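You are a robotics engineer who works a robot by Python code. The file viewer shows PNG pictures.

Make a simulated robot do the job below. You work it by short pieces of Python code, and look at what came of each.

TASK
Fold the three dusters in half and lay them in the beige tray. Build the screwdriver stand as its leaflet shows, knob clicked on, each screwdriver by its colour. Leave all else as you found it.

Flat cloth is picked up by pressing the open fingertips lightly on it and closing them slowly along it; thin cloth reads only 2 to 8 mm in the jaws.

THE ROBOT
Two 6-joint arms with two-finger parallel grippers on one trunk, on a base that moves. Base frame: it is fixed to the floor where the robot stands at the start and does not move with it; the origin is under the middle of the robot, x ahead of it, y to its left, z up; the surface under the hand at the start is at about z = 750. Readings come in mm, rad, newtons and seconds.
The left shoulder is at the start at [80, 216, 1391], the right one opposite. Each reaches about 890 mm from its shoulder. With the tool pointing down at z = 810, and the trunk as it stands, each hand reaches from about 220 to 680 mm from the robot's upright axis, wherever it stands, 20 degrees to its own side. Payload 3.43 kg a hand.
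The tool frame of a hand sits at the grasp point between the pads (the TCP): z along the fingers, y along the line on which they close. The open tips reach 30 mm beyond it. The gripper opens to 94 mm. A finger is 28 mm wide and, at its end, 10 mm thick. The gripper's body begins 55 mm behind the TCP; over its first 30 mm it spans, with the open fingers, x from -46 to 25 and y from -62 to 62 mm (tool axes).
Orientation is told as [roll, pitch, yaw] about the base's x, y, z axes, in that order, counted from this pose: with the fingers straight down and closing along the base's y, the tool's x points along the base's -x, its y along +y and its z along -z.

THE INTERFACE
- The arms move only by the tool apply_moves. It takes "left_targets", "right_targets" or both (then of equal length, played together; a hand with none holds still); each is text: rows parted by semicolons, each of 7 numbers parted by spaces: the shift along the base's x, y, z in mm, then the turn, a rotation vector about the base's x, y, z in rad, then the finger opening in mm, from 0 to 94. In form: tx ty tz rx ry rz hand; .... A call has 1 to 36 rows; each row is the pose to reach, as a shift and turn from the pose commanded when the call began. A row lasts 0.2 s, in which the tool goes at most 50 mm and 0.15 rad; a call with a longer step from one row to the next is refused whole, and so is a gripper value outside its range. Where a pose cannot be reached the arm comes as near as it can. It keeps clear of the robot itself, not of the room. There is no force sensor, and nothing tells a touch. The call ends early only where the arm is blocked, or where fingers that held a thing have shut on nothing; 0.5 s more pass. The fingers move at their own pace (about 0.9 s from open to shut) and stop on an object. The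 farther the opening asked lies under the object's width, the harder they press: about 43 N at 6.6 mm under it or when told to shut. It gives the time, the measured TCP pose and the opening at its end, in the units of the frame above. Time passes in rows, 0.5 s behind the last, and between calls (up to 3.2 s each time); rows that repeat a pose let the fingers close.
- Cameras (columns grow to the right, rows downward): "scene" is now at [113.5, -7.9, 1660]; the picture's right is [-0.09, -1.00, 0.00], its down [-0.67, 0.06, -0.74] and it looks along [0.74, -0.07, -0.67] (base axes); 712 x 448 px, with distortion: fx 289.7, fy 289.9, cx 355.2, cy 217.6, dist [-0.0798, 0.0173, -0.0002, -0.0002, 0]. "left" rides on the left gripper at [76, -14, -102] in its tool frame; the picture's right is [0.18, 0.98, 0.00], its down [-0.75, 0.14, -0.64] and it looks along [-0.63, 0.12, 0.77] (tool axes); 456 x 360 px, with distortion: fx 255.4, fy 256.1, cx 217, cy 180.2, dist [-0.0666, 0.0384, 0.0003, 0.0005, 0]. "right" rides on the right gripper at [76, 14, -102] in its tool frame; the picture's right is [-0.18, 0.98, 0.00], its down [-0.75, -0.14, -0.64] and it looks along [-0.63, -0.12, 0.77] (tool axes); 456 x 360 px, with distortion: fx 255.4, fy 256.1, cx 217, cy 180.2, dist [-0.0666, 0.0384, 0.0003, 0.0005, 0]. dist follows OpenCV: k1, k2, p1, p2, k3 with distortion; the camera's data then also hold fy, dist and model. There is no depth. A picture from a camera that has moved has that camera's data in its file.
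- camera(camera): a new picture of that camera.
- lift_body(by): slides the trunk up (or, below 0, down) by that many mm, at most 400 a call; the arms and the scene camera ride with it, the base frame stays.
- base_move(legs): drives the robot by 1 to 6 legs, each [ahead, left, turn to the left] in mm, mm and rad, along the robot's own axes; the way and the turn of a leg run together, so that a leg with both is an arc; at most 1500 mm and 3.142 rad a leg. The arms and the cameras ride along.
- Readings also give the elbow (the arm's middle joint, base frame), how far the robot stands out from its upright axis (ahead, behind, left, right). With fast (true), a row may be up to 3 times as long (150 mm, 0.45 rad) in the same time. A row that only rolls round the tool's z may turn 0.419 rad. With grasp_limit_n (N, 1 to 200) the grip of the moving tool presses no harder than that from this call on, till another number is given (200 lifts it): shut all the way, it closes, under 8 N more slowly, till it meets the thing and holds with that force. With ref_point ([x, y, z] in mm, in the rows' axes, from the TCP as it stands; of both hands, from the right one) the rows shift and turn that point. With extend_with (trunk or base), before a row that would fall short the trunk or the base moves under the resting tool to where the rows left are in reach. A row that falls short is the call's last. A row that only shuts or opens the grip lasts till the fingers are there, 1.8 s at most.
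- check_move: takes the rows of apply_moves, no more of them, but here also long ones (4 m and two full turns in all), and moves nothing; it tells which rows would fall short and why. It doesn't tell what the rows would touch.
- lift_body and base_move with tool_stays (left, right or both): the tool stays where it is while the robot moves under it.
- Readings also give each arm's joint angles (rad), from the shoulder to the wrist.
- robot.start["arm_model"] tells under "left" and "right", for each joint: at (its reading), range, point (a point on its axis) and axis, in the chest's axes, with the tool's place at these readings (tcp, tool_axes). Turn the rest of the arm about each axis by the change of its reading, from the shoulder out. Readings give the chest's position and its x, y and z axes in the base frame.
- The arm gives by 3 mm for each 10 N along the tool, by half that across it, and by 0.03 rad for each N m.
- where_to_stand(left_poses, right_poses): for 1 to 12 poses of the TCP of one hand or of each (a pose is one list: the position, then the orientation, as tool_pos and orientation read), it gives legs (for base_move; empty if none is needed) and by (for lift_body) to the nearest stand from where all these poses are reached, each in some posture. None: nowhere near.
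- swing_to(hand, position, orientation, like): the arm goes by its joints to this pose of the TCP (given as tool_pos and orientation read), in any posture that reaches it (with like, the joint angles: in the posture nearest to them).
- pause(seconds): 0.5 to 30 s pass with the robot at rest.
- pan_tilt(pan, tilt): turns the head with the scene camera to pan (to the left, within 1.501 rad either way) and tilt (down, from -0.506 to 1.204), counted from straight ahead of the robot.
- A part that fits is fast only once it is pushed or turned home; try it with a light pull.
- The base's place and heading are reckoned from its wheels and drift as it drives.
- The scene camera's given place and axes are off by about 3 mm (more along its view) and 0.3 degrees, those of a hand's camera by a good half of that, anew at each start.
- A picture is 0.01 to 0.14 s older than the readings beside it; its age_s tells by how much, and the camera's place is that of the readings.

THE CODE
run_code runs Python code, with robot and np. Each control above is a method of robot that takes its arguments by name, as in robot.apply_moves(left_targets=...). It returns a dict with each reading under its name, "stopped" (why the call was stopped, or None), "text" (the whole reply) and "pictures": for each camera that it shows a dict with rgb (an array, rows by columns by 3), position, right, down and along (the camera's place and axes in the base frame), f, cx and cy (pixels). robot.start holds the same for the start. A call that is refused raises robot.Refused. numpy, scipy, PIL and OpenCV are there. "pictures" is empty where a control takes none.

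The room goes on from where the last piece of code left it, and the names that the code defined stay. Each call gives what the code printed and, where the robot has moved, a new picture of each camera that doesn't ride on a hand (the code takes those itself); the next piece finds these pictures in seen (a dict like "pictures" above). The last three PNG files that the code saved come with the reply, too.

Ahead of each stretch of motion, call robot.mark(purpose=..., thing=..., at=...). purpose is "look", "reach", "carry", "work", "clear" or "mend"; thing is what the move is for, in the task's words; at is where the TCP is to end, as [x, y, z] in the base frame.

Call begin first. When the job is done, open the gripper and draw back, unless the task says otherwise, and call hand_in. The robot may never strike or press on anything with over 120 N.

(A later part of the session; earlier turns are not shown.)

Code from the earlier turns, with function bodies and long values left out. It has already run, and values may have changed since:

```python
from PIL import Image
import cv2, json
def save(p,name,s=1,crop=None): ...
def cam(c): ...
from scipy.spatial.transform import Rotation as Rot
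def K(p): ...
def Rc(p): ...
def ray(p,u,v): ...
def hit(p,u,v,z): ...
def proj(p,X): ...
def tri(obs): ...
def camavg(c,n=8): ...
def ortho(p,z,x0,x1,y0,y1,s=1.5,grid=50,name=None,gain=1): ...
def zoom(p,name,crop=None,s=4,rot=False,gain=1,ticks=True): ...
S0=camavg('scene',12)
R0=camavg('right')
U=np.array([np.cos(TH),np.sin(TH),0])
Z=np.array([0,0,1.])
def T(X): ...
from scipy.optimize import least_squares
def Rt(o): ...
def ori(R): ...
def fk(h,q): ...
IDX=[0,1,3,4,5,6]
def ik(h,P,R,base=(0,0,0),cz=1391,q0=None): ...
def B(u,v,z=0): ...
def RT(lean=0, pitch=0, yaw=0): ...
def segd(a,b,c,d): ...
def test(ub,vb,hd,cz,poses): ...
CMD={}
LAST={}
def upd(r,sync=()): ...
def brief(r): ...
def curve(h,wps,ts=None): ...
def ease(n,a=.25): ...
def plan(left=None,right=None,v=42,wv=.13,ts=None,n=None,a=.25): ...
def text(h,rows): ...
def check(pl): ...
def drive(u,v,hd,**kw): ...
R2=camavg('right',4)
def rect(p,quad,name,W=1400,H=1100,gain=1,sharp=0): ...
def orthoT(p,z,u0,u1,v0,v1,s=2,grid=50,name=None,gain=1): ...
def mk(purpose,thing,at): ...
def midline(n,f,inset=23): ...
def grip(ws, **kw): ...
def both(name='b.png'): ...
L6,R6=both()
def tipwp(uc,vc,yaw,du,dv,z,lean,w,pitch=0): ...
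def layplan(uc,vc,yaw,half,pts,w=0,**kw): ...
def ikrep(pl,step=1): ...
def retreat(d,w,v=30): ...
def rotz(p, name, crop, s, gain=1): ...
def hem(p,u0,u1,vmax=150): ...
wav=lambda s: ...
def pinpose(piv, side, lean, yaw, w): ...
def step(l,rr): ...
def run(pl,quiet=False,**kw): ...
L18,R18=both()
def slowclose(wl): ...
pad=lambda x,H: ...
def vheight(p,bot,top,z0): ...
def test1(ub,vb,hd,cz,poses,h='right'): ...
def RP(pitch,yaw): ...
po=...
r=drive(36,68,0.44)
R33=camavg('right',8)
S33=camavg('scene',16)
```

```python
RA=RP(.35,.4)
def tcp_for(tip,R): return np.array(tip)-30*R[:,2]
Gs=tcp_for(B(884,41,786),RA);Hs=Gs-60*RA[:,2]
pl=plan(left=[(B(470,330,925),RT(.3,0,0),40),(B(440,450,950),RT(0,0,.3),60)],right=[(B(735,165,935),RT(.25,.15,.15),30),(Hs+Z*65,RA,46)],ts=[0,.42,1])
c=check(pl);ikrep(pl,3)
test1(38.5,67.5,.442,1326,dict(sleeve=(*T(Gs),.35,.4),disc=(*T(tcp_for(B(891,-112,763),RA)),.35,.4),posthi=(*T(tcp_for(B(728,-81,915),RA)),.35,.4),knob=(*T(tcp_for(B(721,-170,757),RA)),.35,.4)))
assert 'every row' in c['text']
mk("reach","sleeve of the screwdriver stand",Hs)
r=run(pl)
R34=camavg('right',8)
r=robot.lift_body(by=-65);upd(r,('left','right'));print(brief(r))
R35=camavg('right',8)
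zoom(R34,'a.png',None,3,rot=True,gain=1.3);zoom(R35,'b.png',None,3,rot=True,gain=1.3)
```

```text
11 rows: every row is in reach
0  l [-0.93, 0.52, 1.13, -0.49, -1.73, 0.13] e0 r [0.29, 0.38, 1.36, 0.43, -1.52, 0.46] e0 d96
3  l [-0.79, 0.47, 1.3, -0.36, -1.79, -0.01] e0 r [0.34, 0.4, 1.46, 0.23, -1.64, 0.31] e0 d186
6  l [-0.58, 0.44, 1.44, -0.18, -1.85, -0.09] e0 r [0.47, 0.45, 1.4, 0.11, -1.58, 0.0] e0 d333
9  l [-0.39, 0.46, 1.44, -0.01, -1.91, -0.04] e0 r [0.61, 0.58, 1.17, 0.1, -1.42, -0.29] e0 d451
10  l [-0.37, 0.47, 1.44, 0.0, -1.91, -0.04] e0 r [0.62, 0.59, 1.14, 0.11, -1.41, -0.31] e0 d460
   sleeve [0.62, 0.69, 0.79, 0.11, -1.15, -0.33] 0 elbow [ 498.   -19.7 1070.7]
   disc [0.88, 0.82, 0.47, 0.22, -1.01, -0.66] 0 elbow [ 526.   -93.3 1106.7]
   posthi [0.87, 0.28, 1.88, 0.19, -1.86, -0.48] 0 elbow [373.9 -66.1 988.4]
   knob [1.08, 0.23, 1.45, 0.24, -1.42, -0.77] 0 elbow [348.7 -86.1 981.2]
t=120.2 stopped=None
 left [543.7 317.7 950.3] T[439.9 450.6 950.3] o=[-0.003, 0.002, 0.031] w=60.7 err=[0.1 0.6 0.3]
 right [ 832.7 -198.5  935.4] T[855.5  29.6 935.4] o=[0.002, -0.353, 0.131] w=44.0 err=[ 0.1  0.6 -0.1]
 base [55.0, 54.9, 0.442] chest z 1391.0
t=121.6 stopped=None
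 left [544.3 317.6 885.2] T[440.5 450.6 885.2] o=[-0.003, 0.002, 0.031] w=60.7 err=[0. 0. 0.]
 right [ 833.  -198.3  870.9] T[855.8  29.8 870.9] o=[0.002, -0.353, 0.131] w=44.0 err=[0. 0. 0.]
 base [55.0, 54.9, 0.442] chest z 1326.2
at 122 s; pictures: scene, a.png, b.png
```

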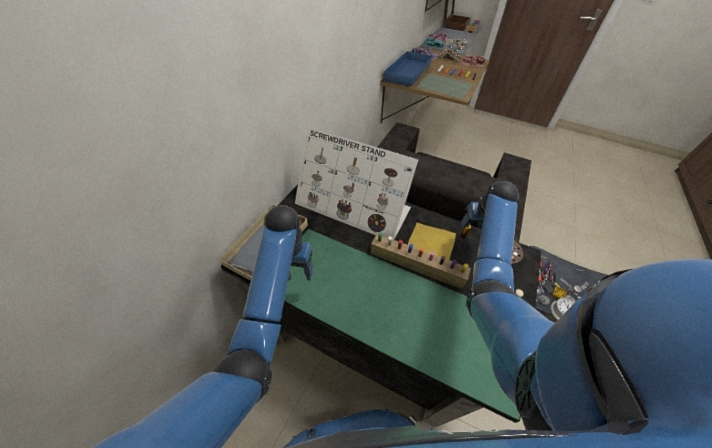

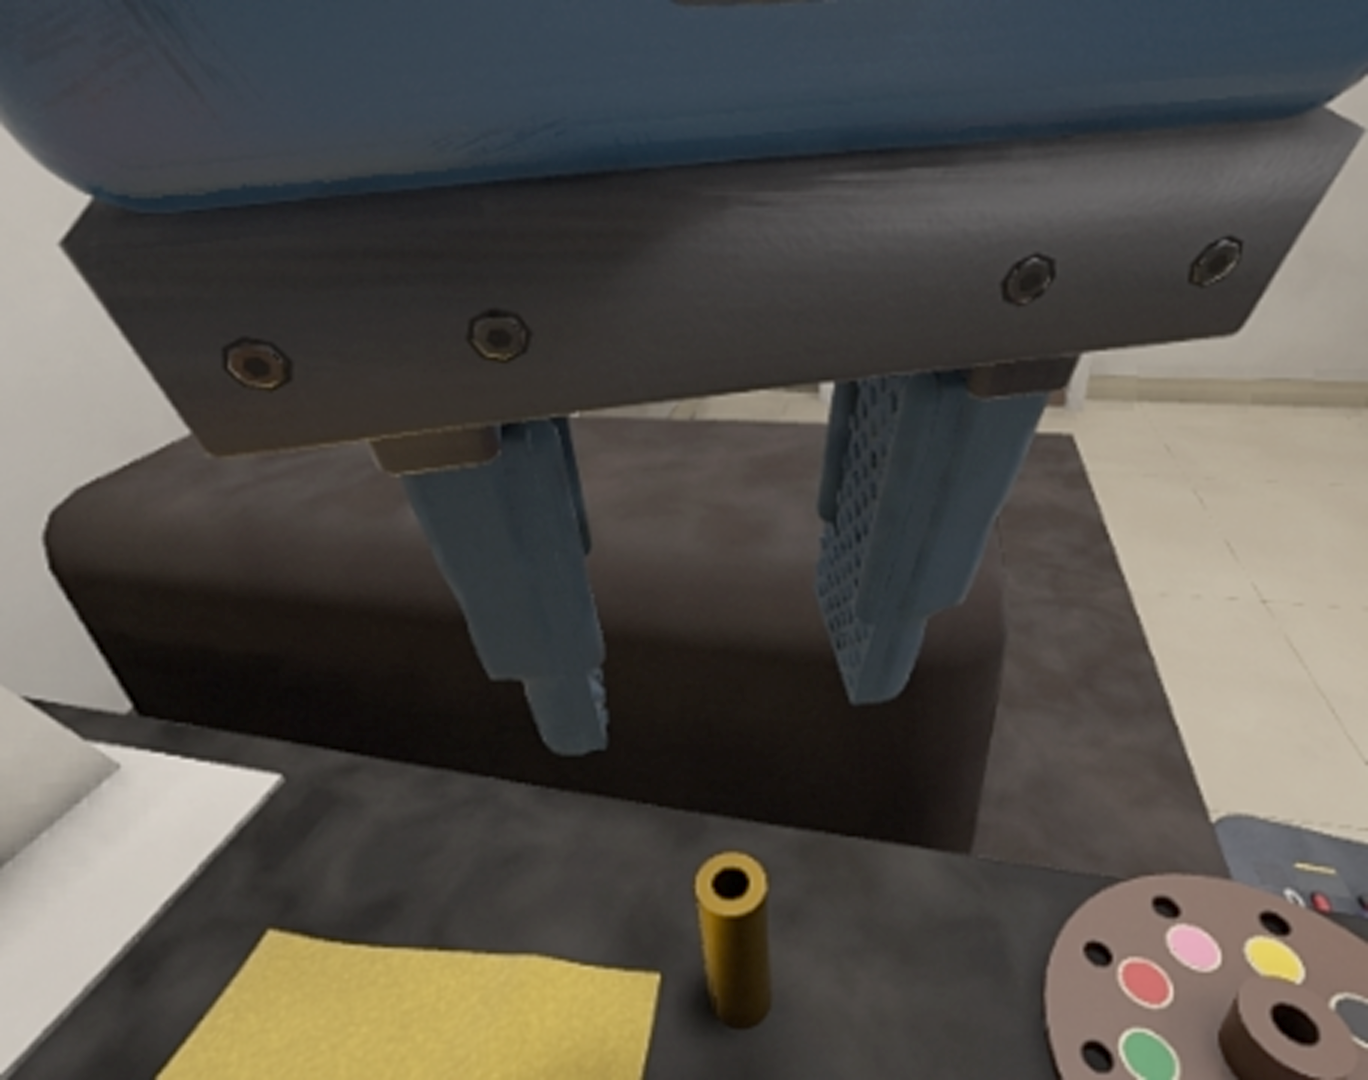

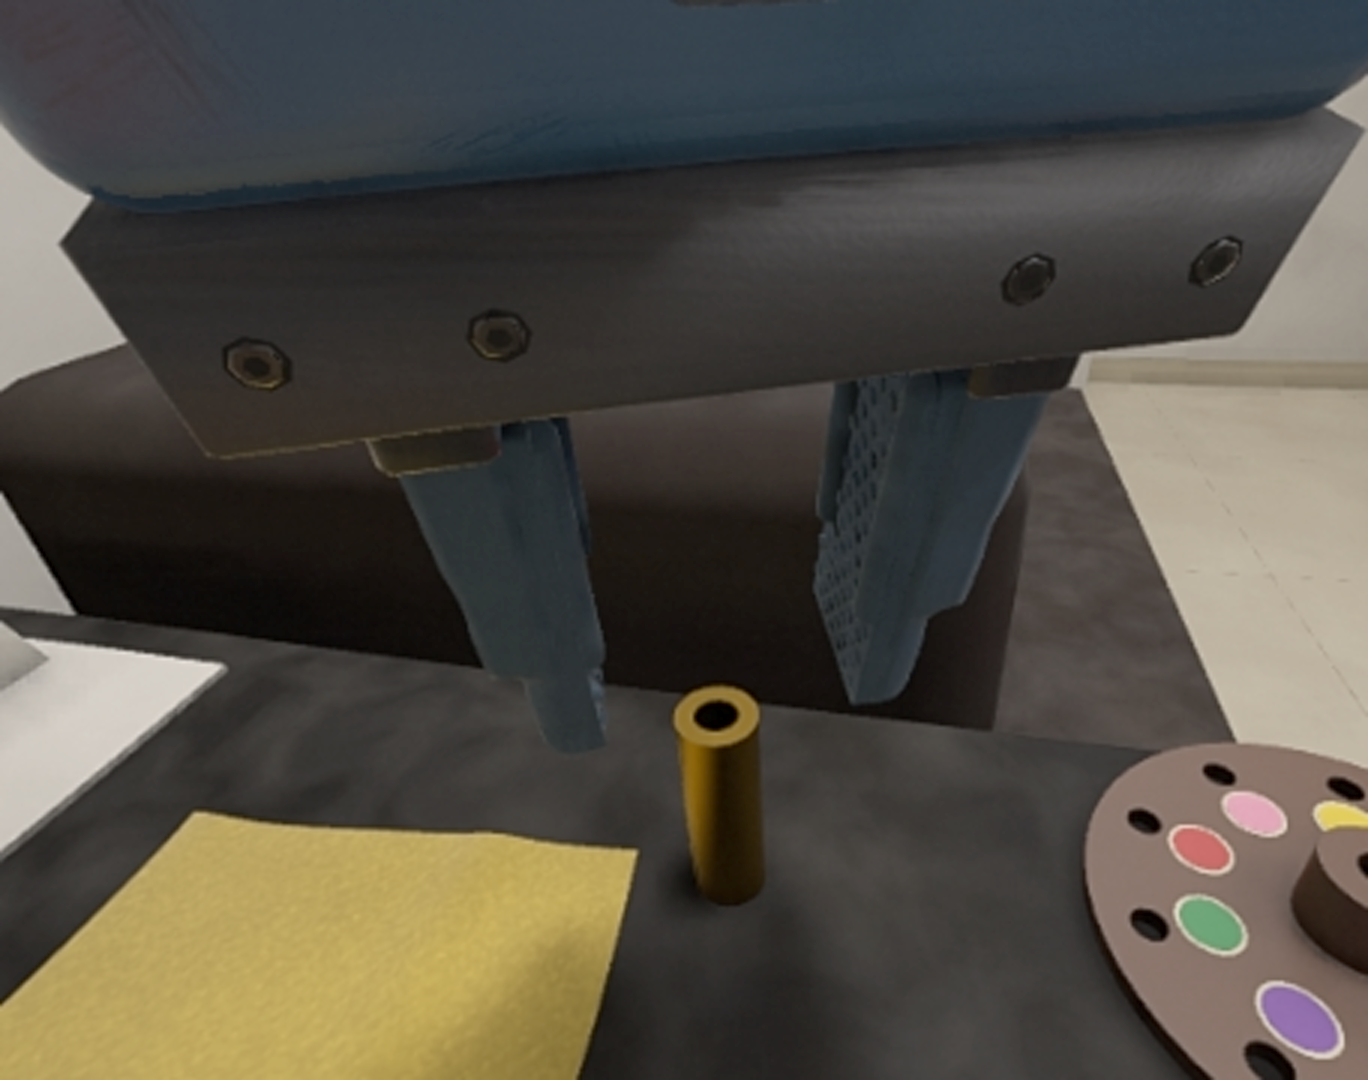

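```python
from scipy.ndimage import map_coordinates,gaussian_filter1d
def rays(p,uv):
    n=cv2.undistortPointsIter(np.array(uv,float)[:,None],K(p),np.array(p['dist'],float),None,None,(3,50,1e-9))[:,0]
    d=np.c_[n,np.ones(len(n))]@Rc(p);return d/np.linalg.norm(d,axis=1)[:,None]
def hits(p,uv,z):
    d=rays(p,uv);o=np.array(p['position'],float);return o+d*((z-o[2])/d[:,2])[:,None]
def img(p): return p.get('f32',p['rgb'].astype(np.float32))
def samp(p,uv):
    im=img(p);return np.stack([map_coordinates(im[...,c],[uv[...,1],uv[...,0]],order=1,mode='nearest') for c in range(3)],-1)
def edgepts(p,uv0,nrm,win=2.5,sign=0,minG=4):
    s=np.arange(-win,win+.01,.1);P=uv0[:,None]+nrm[:,None]*s[None,:,None]
    g=np.gradient(gaussian_filter1d(samp(p,P),4,axis=1,mode='nearest'),axis=1)*10
    m=np.linalg.norm(g,axis=2) if sign==0 else sign*g.sum(2)/1.73
    out=[]
    for i in range(len(uv0)):
        k=m[i].argmax()
        if k<3 or k>len(s)-4 or m[i,k]<minG or not(1<uv0[i,0]<454 and 1<uv0[i,1]<358): continue
        lo=k
        while lo>0 and m[i,lo-1]>.6*m[i,k]: lo-=1
        hi=k
        while hi<len(s)-1 and m[i,hi+1]>.6*m[i,k]: hi+=1
        w=m[i,lo:hi+1]-.6*m[i,k];out.append(uv0[i]+nrm[i]*(w@s[lo:hi+1])/w.sum())
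    return np.array(out).reshape(-1,2)
def circ_edges(p,C,r,win=2.5,sign=0,arc=None,n=48,minG=4):
    # arc: (a0,a1) in degrees, 0 = the point nearest to the camera
    o=np.array(p['position']);a0=np.arctan2(o[1]-C[1],o[0]-C[0])
    a=a0+(np.linspace(0,2*np.pi,n,endpoint=False) if arc is None else np.radians(np.linspace(*arc,n)))
    e=np.c_[np.cos(a),np.sin(a),0*a];t=np.c_[-np.sin(a),np.cos(a),0*a]
    uv=proj(p,C+r*e);tg=proj(p,C+r*e+.1*t)-uv;nr=np.c_[tg[:,1],-tg[:,0]];nr/=np.linalg.norm(nr,axis=1)[:,None]
    nr*=np.sign(((proj(p,C+(r+.1)*e)-uv)*nr).sum(1))[:,None]
    return edgepts(p,uv,nr,win,sign,minG)
def fit_circle(ps,C,r,fixz=False,fixr=False,wins=(4,2.5,1.8),**kw):
    C=np.array(C,float)
    for win in wins:
        E=[circ_edges(p,C,r,win,**kw) for p in ps];D=[rays(p,e) if len(e) else np.zeros((0,3)) for p,e in zip(ps,E)]
        def f(x):
            out=[]
            for p,d in zip(ps,D):
                o=np.array(p['position']);X=o+d*((x[2]-o[2])/d[:,2])[:,None];out.append(np.linalg.norm(X[:,:2]-x[:2],axis=1)-x[3])
            return np.r_[np.concatenate(out),(x[2]-C[2])*(1e2 if fixz else 1e-2),(x[3]-r)*(1e2 if fixr else 1e-2)]
        s=least_squares(f,np.r_[C,r],loss='soft_l1',f_scale=.2);C=s.x[:3];r=s.x[3]
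    return C,r,np.median(np.abs(s.fun)),[len(e) for e in E]
np.set_printoptions(precision=2,suppress=True,linewidth=150)
px=lambda x,y,s=3:(455-(x+.5)/s+.5,359-(y+.5)/s+.5)
X,res=tri([(R34,*px(730,883)),(R35,*px(716,714))]);print(T(X),res)
C,rr,e,n=fit_circle([R34,R35],X,4.4,sign=1,wins=(2.5,1.8));print('sleeve bore',T(C),rr,e,n)
C2,rr2,e,n=fit_circle([R34,R35],X,8.6,sign=-1,wins=(2.5,1.8));print('sleeve top',T(C2),rr2,e,n)
Cb,rb,e,n=fit_circle([R35],[C2[0],C2[1],751],rr2,fixz=True,fixr=True,arc=(-60,60),wins=(2.5,1.8));print('sleeve bottom',T(Cb),rb,e,n)
for nm,a,b in [('red',(1145,982),(1201,849)),('pink',(1194,947),(1254,813)),('green',(1149,1057),(1211,924))]:
    X,res=tri([(R34,*px(*a)),(R35,*px(*b))]);C,r_,e,n=fit_circle([R34,R35],X,7.5,sign=-1,wins=(2.,1.5));print(nm,T(X),T(C),r_,e,n)
for nm,a,b in [('hred',(1098,952),(1144,821)),('hpink',(1166,906),(1219,774)),('hgreen',(1097,1056),(1149,924))]:
    X,res=tri([(R34,*px(*a)),(R35,*px(*b))]);C,r_,e,n=fit_circle([R34,R35],X,3.8,sign=1,wins=(2.,1.5));print(nm,T(X),T(C),r_,e,n)
```

```text
[881.4   39.44 814.66] [array([0.02, 0.02]), array([-0.04,  0.01])]
sleeve bore [882.1   39.64 813.68] 5.334711524685961 0.07671250966793819 [48, 48]
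sleeve top [881.98  39.57 813.93] 10.10379701191509 0.07450181912567011 [48, 48]
sleeve bottom [883.96  40.13 751.  ] 10.103790038677165 0.05958140650220134 [44]
red [906.86 -86.01 758.87] [906.71 -85.72 759.35] 8.074162043672635 0.12613888922218042 [48, 48]
pink [ 921.59 -103.87  759.02] [ 921.27 -103.47  759.51] 7.948792510244751 0.09092170249142661 [48, 48]
green [883.87 -81.69 759.37] [884.14 -81.6  759.15] 8.048730308659685 0.10558122353419419 [34, 48]
hred [915.77 -74.1  757.13] [913.76 -73.14 759.41] 4.310204924009754 0.0566361706465619 [48, 48]
hpink [935.86 -99.21 758.5 ] [934.63 -98.5  759.67] 4.229081614638925 0.05517492792083001 [48, 48]
hgreen [881.74 -67.36 758.77] [881.51 -67.25 759.04] 4.357063586962092 0.0510350056578841 [48, 48]
at 122 s; pictures: none, as the robot has not moved
```

```python
MC=Rc(R0)@Rt([0,0,0]);u_,s_,vt_=np.linalg.svd(MC);MC=u_@vt_
print(MC,(np.array(R0['position'])-[580.2,-317.1,926.5])@Rt([0,0,0]))
DEL=np.array([-.5,1.1,2.0])
def rtool(p): return Rc(p).T@MC
def fix(p):
    q=dict(p);q['position']=np.array(p['position'])+rtool(p)@DEL;return q
def rcam(n=8):
    rr=robot.camera(camera='right');p=fix(camavg('right',n));p['tcp']=np.array(LAST['right_tool_pos']);p['R']=rtool(p);return p
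SL=C2+RA@DEL;print(T(SL))
Gs=tcp_for([SL[0],SL[1],SL[2]-26],RA)
pl=plan(right=[(Gs-25*RA[:,2],RA,40),(Gs,RA,36)],v=24)
mk("reach","sleeve of the screwdriver stand",Gs)
r=run(pl);R36=rcam(4)
r=grip({'right':[0]},grasp_limit_n=30)
R37=rcam(6)
Image.fromarray(np.hstack([rotz(R36,None,(130,20,300,240),4.4,1.5),rotz(R37,None,(130,20,300,240),4.4,1.5)])).save('a.png')
```

```text
[[-0.19  0.98  0.  ]
 [-0.75 -0.14 -0.64]
 [-0.63 -0.12  0.77]] [  76.7   14.7 -102.9]
[882.62  41.03 812.22]
t=122.8 stopped=None
 left [544.1 317.5 884.6] T[440.35 450.49 884.6 ] o=[-0.003, 0.002, 0.031] w=60.7 err=[-0.2 -0.1 -0.6]
 right [ 851.2 -195.8  814.2] T[872.64  37.07 814.2 ] o=[-0.002, -0.347, 0.133] w=36.3 err=[-0.47  0.18 -0.2 ]
 base [55.0, 54.9, 0.442] chest z 1326.2
t=124.9 stopped=None
 left [544.  317.6 884.7] T[440.23 450.56 884.7 ] o=[-0.003, 0.002, 0.031] w=60.7 err=[-0.3  0.  -0.5]
 right [ 852.1 -195.7  814.4] T[873.48  37.41 814.4 ] o=[-0.002, -0.344, 0.133] w=18.1 err=[ 0.43  0.28 -0.  ]
 base [55.0, 54.9, 0.442] chest z 1326.2
at 125 s; pictures: scene, a.png
```

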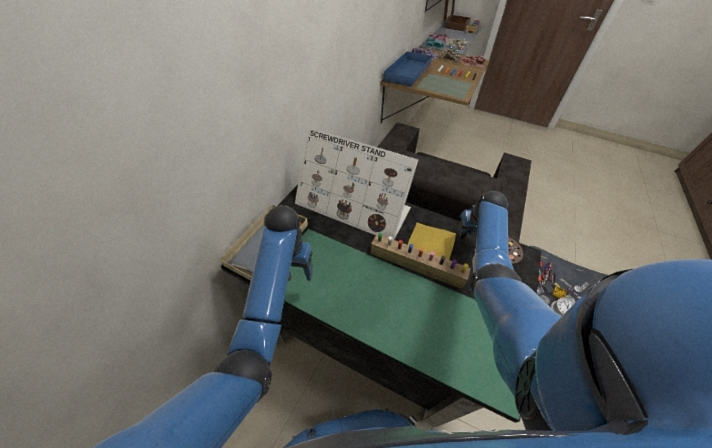

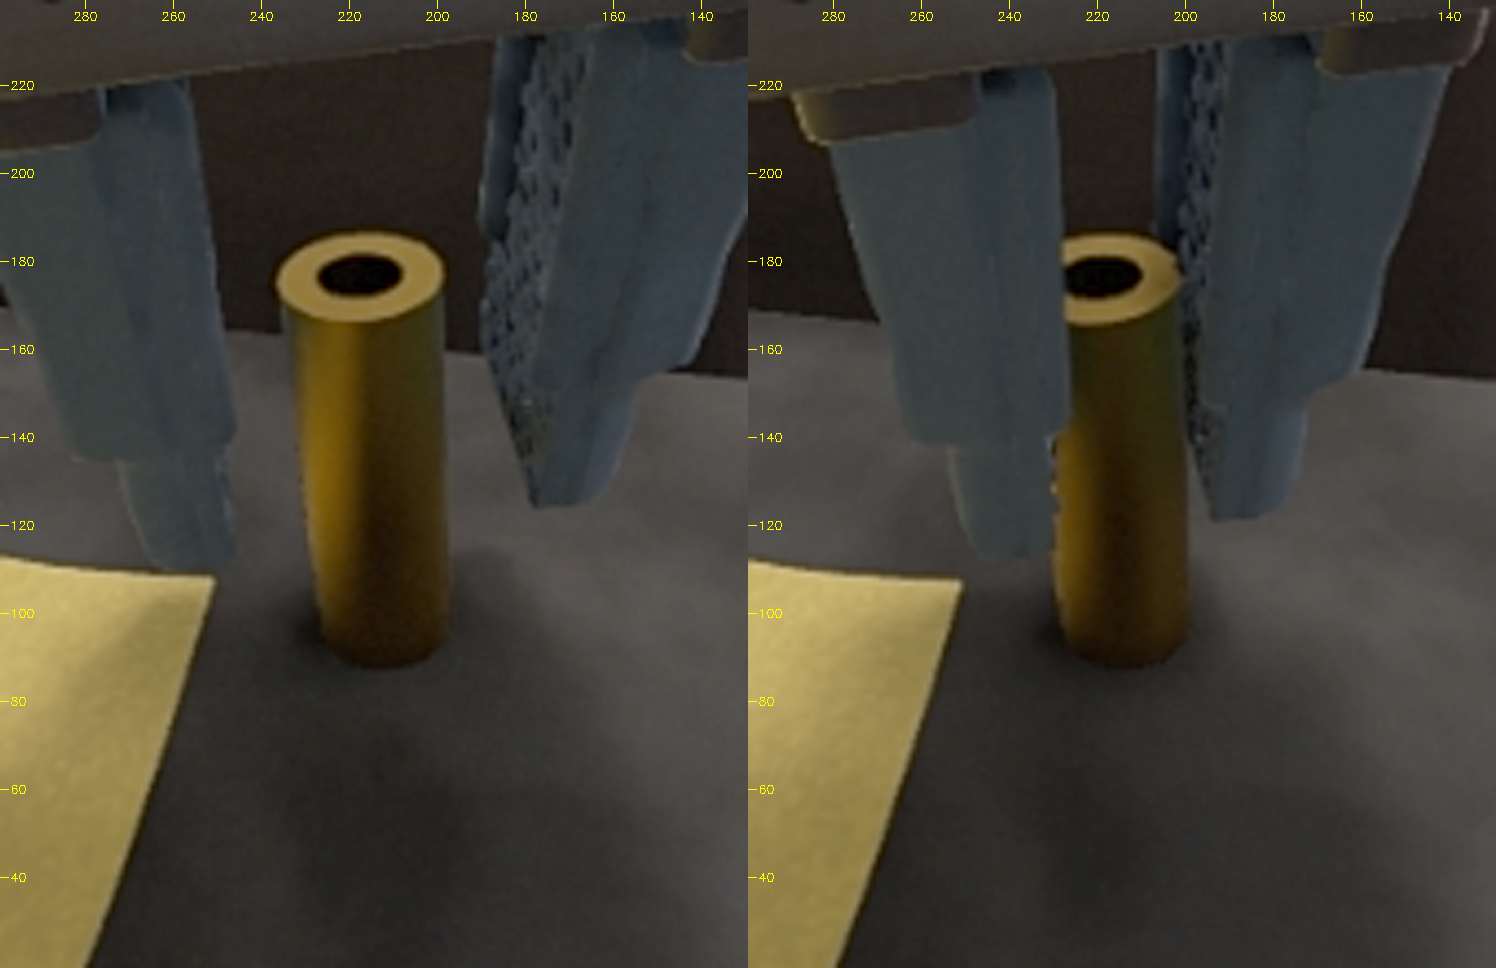

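```python
def tocam(p,X): return Rc(p)@(np.array(X)-p['position'])
def fromcam(p,c): return Rc(p).T@c+p['position']
for p in (R36,R37):
    Ct,_,e,n=fit_circle([p],SL,5.3,fixz=True,sign=1,arc=(-100,170) if p is R37 else None,wins=(3,2));print('top',T(Ct),_,e,n)
    Cb,_,e,n=fit_circle([p],[SL[0],SL[1],SL[2]-60.5],10.1,fixz=True,fixr=True,arc=(-65,65),wins=(3,2),minG=2);print('bot',T(Cb),e,n)
Ct3,r3,e,n=fit_circle([fix(R34),fix(R35),R36],SL,10.1,sign=-1,wins=(2.5,1.8));print('3 views',T(Ct3),r3,e)
SBc=tocam(R37,Cb);STc=tocam(R37,Ct)
OFF=np.array(LAST['right_tool_pos'])-Cb;print(OFF)
PT=B(728,-81,862)
P0=CMD['right'][0]
tgt=PT+Z*35+OFF
pl=plan(right=[(P0+Z*60-U*8,RA,0),(B(*((T(P0)+T(tgt))[:2]/2+[5,5]),tgt[2]-8),RA,0),(tgt,RA,0)],v=40);check(pl)
mk("carry","sleeve of the screwdriver stand",tgt)
r=run(pl);R38=rcam()
rotz(R38,'a.png',(90,0,340,200),5.5,1.3)
```

```text
top [883.22  41.44 812.22] 5.39341607001911 0.04795538421673795 [48]
bot [883.43  41.41 751.72] 0.10592642812195674 [48]
top [883.73  42.24 812.22] 5.170501520182916 0.13228893433259703 [48]
bot [884.13  42.49 751.72] 0.07885538516411117 [47]
3 views [881.94  40.92 813.03] 10.048157660557028 0.1195331188716624
[-11.61  -2.07  62.68]
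11 rows: every row is in reach
t=127.5 stopped=None
 left [544.2 317.6 884.5] T[440.42 450.61 884.5 ] o=[-0.003, 0.002, 0.031] w=60.7 err=[-0.1  0.  -0.7]
 right [ 668.7 -272.9  958.4] T[717.14 -85.69 958.4 ] o=[-0.002, -0.344, 0.133] w=18.1 err=[-0.1   0.43 -1.28]
 base [55.0, 55.0, 0.442] chest z 1326.2
at 128 s; pictures: scene, a.png
```

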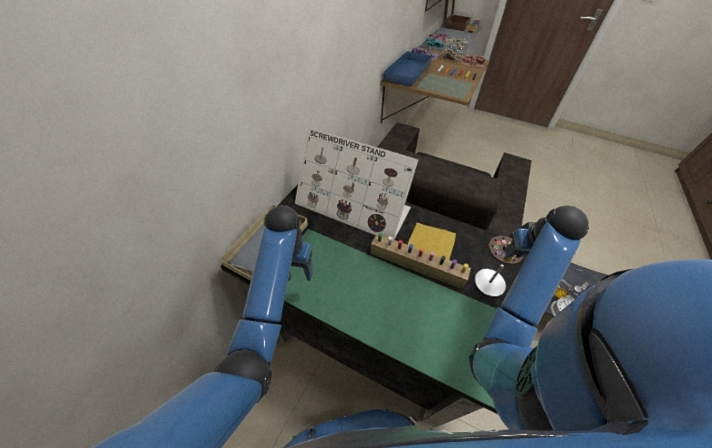

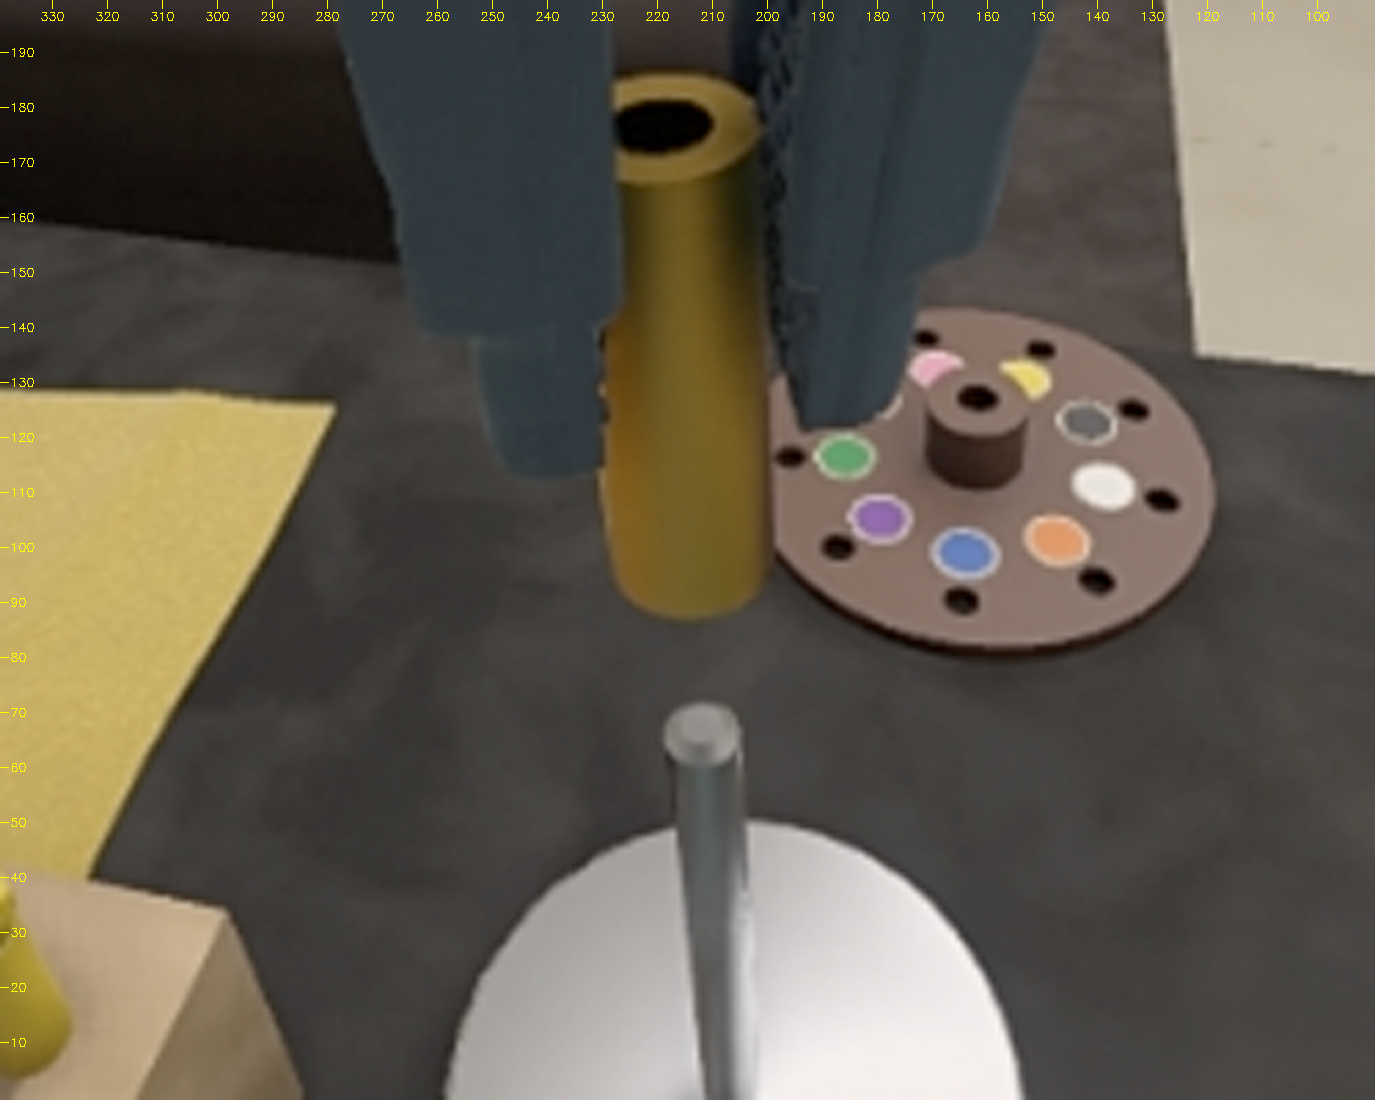

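```python
F0=fix(R0)
def vh(p,C,uv):
    o=np.array(p['position']);d=ray(p,*uv);t=((C-o)[:2]@d[:2])/(d[:2]@d[:2]);X=o+t*d;return X
for zt in (760.5,761.5,762.5):
    C,r_,e,n=fit_circle([F0],hit(F0,275,146.5,zt),50,fixz=True,sign=-1,arc=(-170,20),wins=(6,3,2))
    C_,r2,e2,n2=fit_circle([F0],np.r_[C[:2],751.6],r_,fixz=True,fixr=True,sign=1,arc=(-60,20),wins=(2.5,2),minG=1)
    print(zt,T(C),r_,e,n,'bottom',T(C_),e2,n2,'top',T(vh(F0,C,(292.5,205.5))))
    Cn,rn,e,n=fit_circle([R38],B(728,-81,zt),r_,fixz=True,fixr=True,sign=-1,arc=(95,265),wins=(8,3,2))
    print('  now',T(Cn),e,n,'tip',T(vh(R38,Cn,(211.8,66.8))))
for z in (858,861,864): print(T(hit(R38,211.8,66.8,z)))
print('sleeve bottom',T(fromcam(R38,SBc)),'top',T(fromcam(R38,STc)))
Cb2,_,e,n=fit_circle([R38],fromcam(R38,SBc),10.1,fixz=True,fixr=True,arc=(-65,65),wins=(2,1.5));print(T(Cb2),e)
rotz(R38,'a.png',(185,45,240,105),18,1.2)
```

```text
760.5 [731.7  -73.17 760.5 ] 49.95815675193362 0.2533855493754338 [42] bottom [728.88 -73.25 751.6 ] 0.1421879283276617 [48] top [731.18 -72.17 859.74]
  now [727.33 -80.08 760.5 ] 0.12039362398799369 [45] tip [727.3  -79.96 861.32]
761.5 [731.08 -73.48 761.5 ] 49.770932791023505 0.25280055509674426 [42] bottom [728.66 -73.24 751.6 ] 0.14045923086981915 [48] top [730.57 -72.49 860.37]
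  now [726.91 -80.2  761.5 ] 0.11882901777747179 [45] tip [726.88 -80.08 861.94]
762.5 [730.46 -73.8  762.5 ] 49.584625409719955 0.24892691485648655 [42] bottom [728.45 -73.25 751.6 ] 0.15803741826932693 [48] top [729.95 -72.8  861.  ]
  now [726.49 -80.32 762.5 ] 0.11949253097564139 [45] tip [726.45 -80.2  862.57]
[729.56 -79.31 858.  ]
[727.52 -79.9  861.  ]
[725.48 -80.48 864.  ]
sleeve bottom [727.7  -80.53 895.78] top [727.32 -80.77 956.28]
[727.72 -80.29 895.78] 0.051889875714131506
at 128 s; pictures: a.png
```

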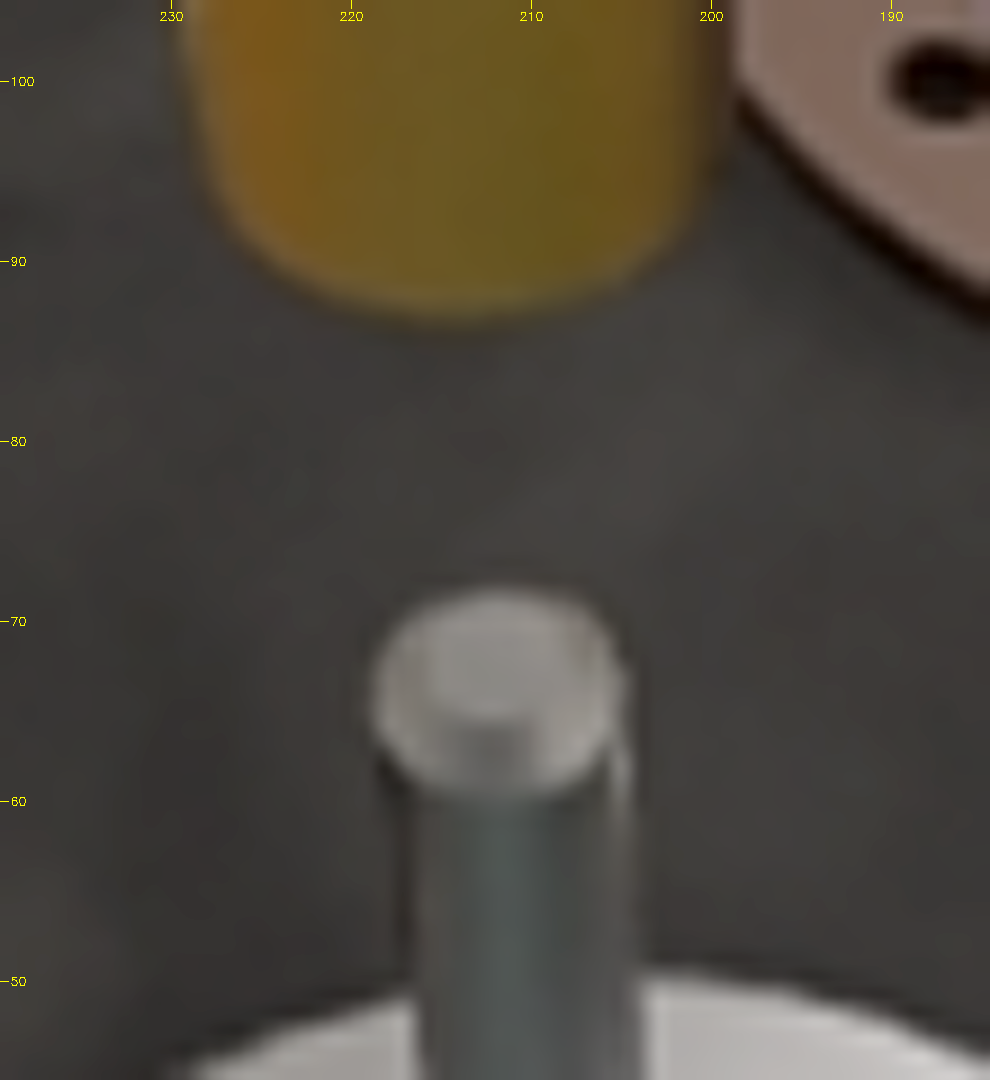

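```python
POST=B(727.2,-80.1,0)
sb=fromcam(R38,SBc);sb[:2]=Cb2[:2]
corr=np.r_[POST[:2]-sb[:2],0];print(T(corr))
P1=CMD['right'][0]+corr;zoff=np.array(LAST['right_tool_pos'])[2]-sb[2];print(zoff)
def at(P,z): return np.r_[P[:2],z]
pl={'right':[(at(P1,z+zoff),RA,0) for z in (888,876,867,861,856,851)]}
mk("carry","sleeve of the screwdriver stand",at(P1,761+zoff))
r=run(pl);R39=rcam(3)
rotz(R39,'a.png',(90,0,340,200),4.5,1.3)
```

```text
[-0.52  0.19  0.  ]
62.62161137722228
t=129.0 stopped=None
 left [544.1 317.8 884.4] T[440.27 450.78 884.4 ] o=[-0.003, 0.004, 0.031] w=60.7 err=[-0.2  0.2 -0.8]
 right [ 668.9 -272.8  911.9] T[717.31 -85.54 911.9 ] o=[0.003, -0.341, 0.133] w=18.1 err=[ 0.54  0.21 -1.72]
 base [55.0, 54.9, 0.442] chest z 1326.1
at 129 s; pictures: scene, a.png
```

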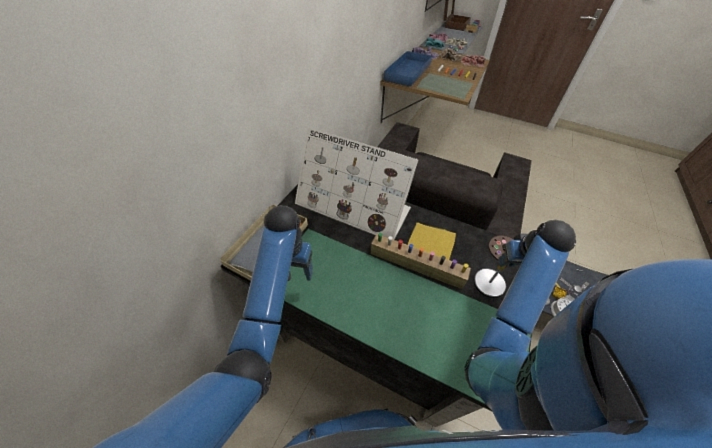

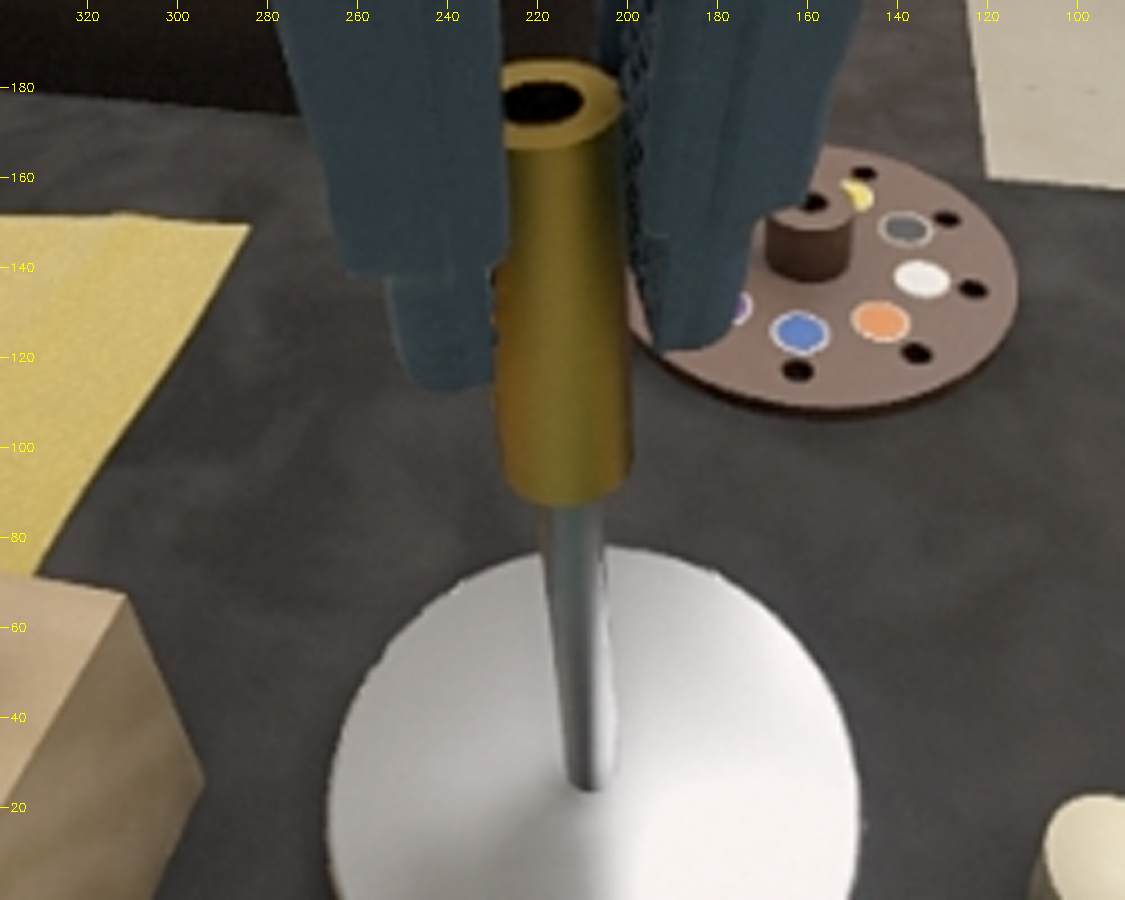

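```python
pl=plan(right=[(at(P1,824.0),RA,0)],v=20)
r=run(pl);R40=rcam(6)
rotz(R40,'a.png',(90,0,340,230),4.5,1.3)
Cn,rn,e,n=fit_circle([R39],at(POST,761),50,fixz=True,sign=-1,arc=(80,280),wins=(4,2));print(T(Cn),rn,e,n)
```

```text
t=130.7 stopped=None
 left [543.1 318.2 884.9] T[439.2 450.9 884.9] o=[-0.003, 0.002, 0.031] w=60.7 err=[-1.2  0.6 -0.3]
 right [ 668.8 -272.5  825.8] T[717.13 -85.27 825.8 ] o=[-0.003, -0.347, 0.134] w=18.1 err=[0.44 0.51 1.8 ]
 base [55.0, 54.9, 0.442] chest z 1326.3
[727.57 -79.77 761.  ] 49.79142740018228 0.11887490055007888 [46]
at 131 s; pictures: scene, a.png
```

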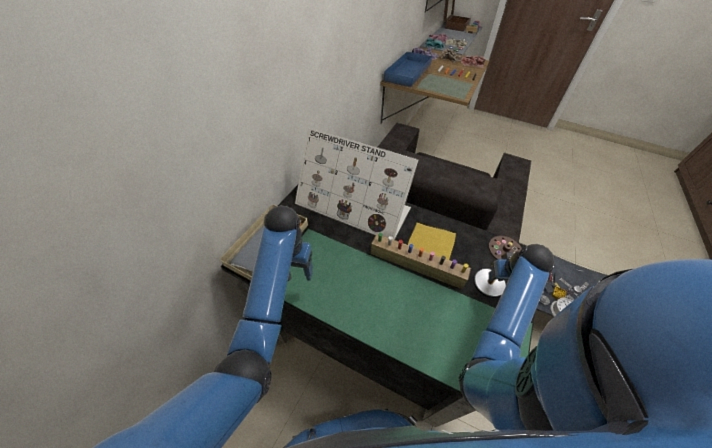

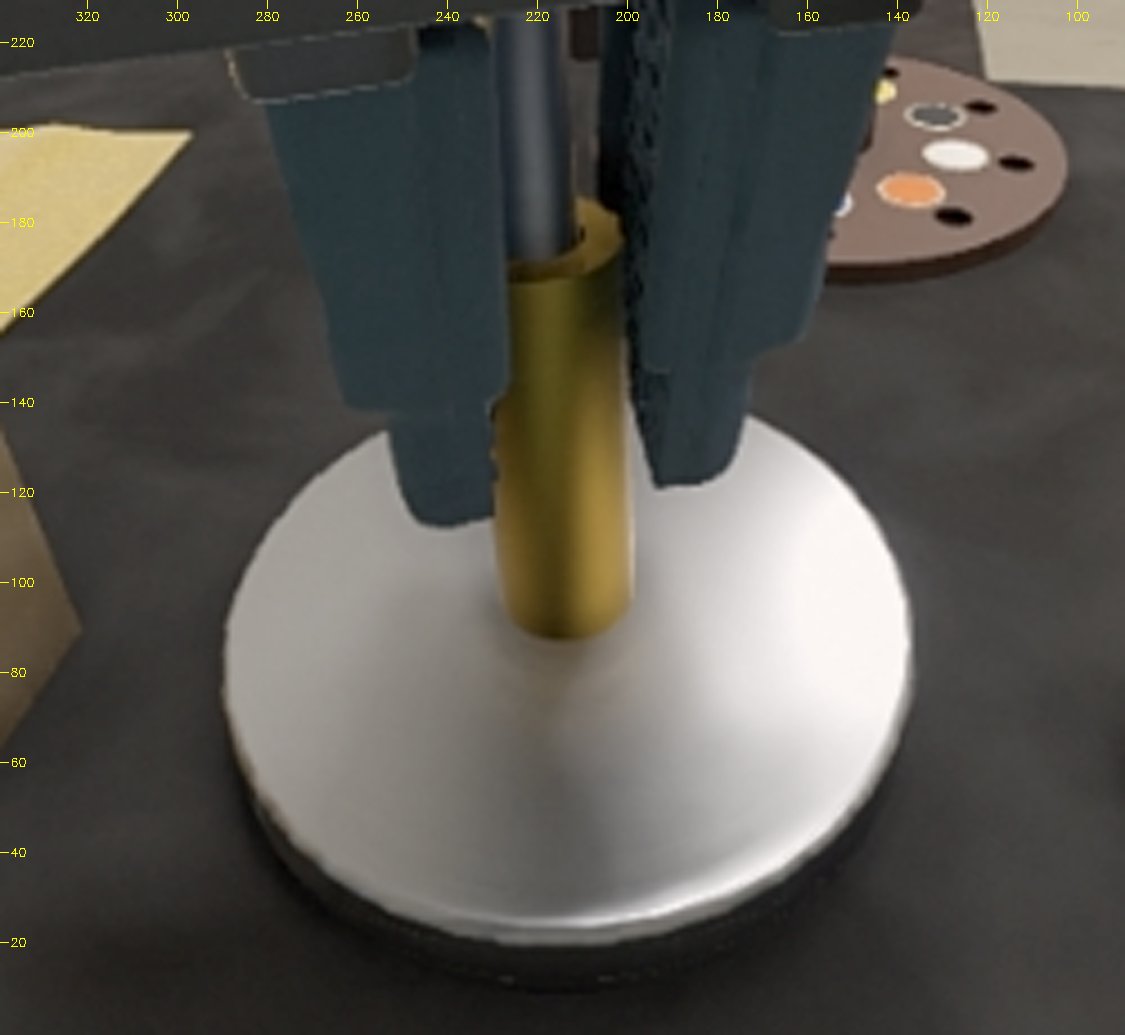

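```python
F34,F35=fix(R34),fix(R35)
q=lambda x,y:(340-(x+.5)/5.5-.5,200-(y+.5)/5.5-.5)
HB,hr,e,n=fit_circle([R38,F34],hit(R38,*q(977,398),777),5.3,sign=1,wins=(3,2,1.5));print('hub bore',T(HB),hr,e,n)
HO,ho,e,n=fit_circle([R38],HB,13,fixz=True,arc=(-80,80),wins=(3,2));print('hub outer',T(HO),ho,e,n)
DC,dr,e,n=fit_circle([R38,R39,R40],at(HB,757.6),60,sign=-1,arc=(-10,130),wins=(3,2));print('disc',T(DC),dr,e,n)
names=['green','purple','blue','orange','white','black','yellow']
hp=[(790,457),(838,547),(961,600),(1096,580),(1162,500),(1133,410),(1041,349)]
dp=[(845,455),(880,519),(966,553),(1057,540),(1103,486),(1086,421),None]
for nm,a,b in zip(names,hp,dp):
    C,r_,e,n=fit_circle([R38],hit(R38,*q(*a),757.6),4.2,fixz=True,sign=1,wins=(2,1.5));d=T(C-at(HB,0))
    s=''
    if b: d2=T(hit(R38,*q(*b),757.6)-at(HB,0));s='dot r %.1f a %.1f'%(np.hypot(*d2[:2]),np.degrees(np.arctan2(d2[1],d2[0])))
    print(nm,T(C),'%.2f  R %.2f ang %.1f'%(r_,np.hypot(*d[:2]),np.degrees(np.arctan2(d[1],d[0]))),s)
Cn,rn,e,n=fit_circle([R40],at(POST,762),50,fixz=True,sign=-1,arc=(50,310),wins=(4,2));print('foot',T(Cn),rn,e,n)
print('sleeve bottom now',T(fromcam(R40,SBc)))
```

```text
hub bore [ 890.02 -113.19  777.96] 5.194986154668326 0.15053543896249888 [48, 48]
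hub outer [ 888.76 -113.22  777.96] 12.1304146068472 0.14246374909005421 [48]
disc [ 890.06 -112.89  758.18] 60.42915749586317 0.1430671310473457 [48, 48, 44]
green [882.44 -66.16 757.6 ] 3.88  R 47.64 ang 99.2 dot r 33.4 a 98.2
purple [853.8 -82.3 757.6] 4.15  R 47.60 ang 139.5 dot r 33.5 a 139.7
blue [ 842.4  -112.92  757.6 ] 4.15  R 47.63 ang 179.7 dot r 33.1 a -179.9
orange [ 853.43 -143.93  757.6 ] 4.17  R 47.80 ang -140.0 dot r 33.4 a -139.6
white [ 881.84 -160.61  757.6 ] 4.03  R 48.12 ang -99.8 dot r 33.6 a -99.5
black [ 914.17 -155.06  757.6 ] 4.11  R 48.33 ang -60.0 dot r 34.3 a -58.7
yellow [ 935.21 -130.16  757.6 ] 4.31  R 48.27 ang -20.6 
foot [727.54 -79.57 762.  ] 49.747543153596396 0.12851962589265398 [38]
sleeve bottom now [727.79 -80.1  763.22]
at 131 s; pictures: none, as the robot has not moved
```

```python
mk("clear","sleeve of the screwdriver stand",CMD['right'][0]+Z*85)
r=grip({'right':[36]},quiet=True)
P0=CMD['right'][0]
Gd=tcp_for(B(890,-113,764.5),RA)+Z*1.0;Hd=Gd-RA[:,2]*45
pl=plan(right=[(P0+Z*50,RA,42),(P0+Z*88+B(22,-8),RA,48),(B(815,-112,895),RA,50),(Hd,RA,50)],v=40);check(pl)
n=len(pl['right'])
mk("reach","disc of the screwdriver stand",Hd)
r=run(pl);R41=rcam()
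rotz(R41,'a.png',(90,0,340,230),4.5,1.3)
HB2,hr,e,n=fit_circle([R41],HB,5.2,fixz=True,sign=1,wins=(4,2,1.5));print('hub bore',T(HB2),hr,e,n)
HB3,hr,e,n=fit_circle([R41,R38],HB,5.2,sign=1,wins=(3,2,1.5));print('hub bore',T(HB3),hr,e,n)
```

```text
10 rows: every row is in reach
t=134.3 stopped=None
 left [543.7 317.9 884.7] T[439.86 450.77 884.7 ] o=[-0.003, 0.002, 0.031] w=60.7 err=[-0.6  0.3 -0.5]
 right [ 803.1 -348.3  835.1] T[ 866.73 -122.72  835.1 ] o=[0.0, -0.346, 0.134] w=51.1 err=[ 0.48  0.17 -0.85]
 base [55.0, 55.0, 0.442] chest z 1326.2
hub bore [ 890.01 -112.56  777.96] 5.3636339179780155 0.049282689454460016 [48]
hub bore [ 887.48 -113.28  780.44] 5.139875481697905 0.13284277135186118 [48, 48]
at 134 s; pictures: scene, a.png
```

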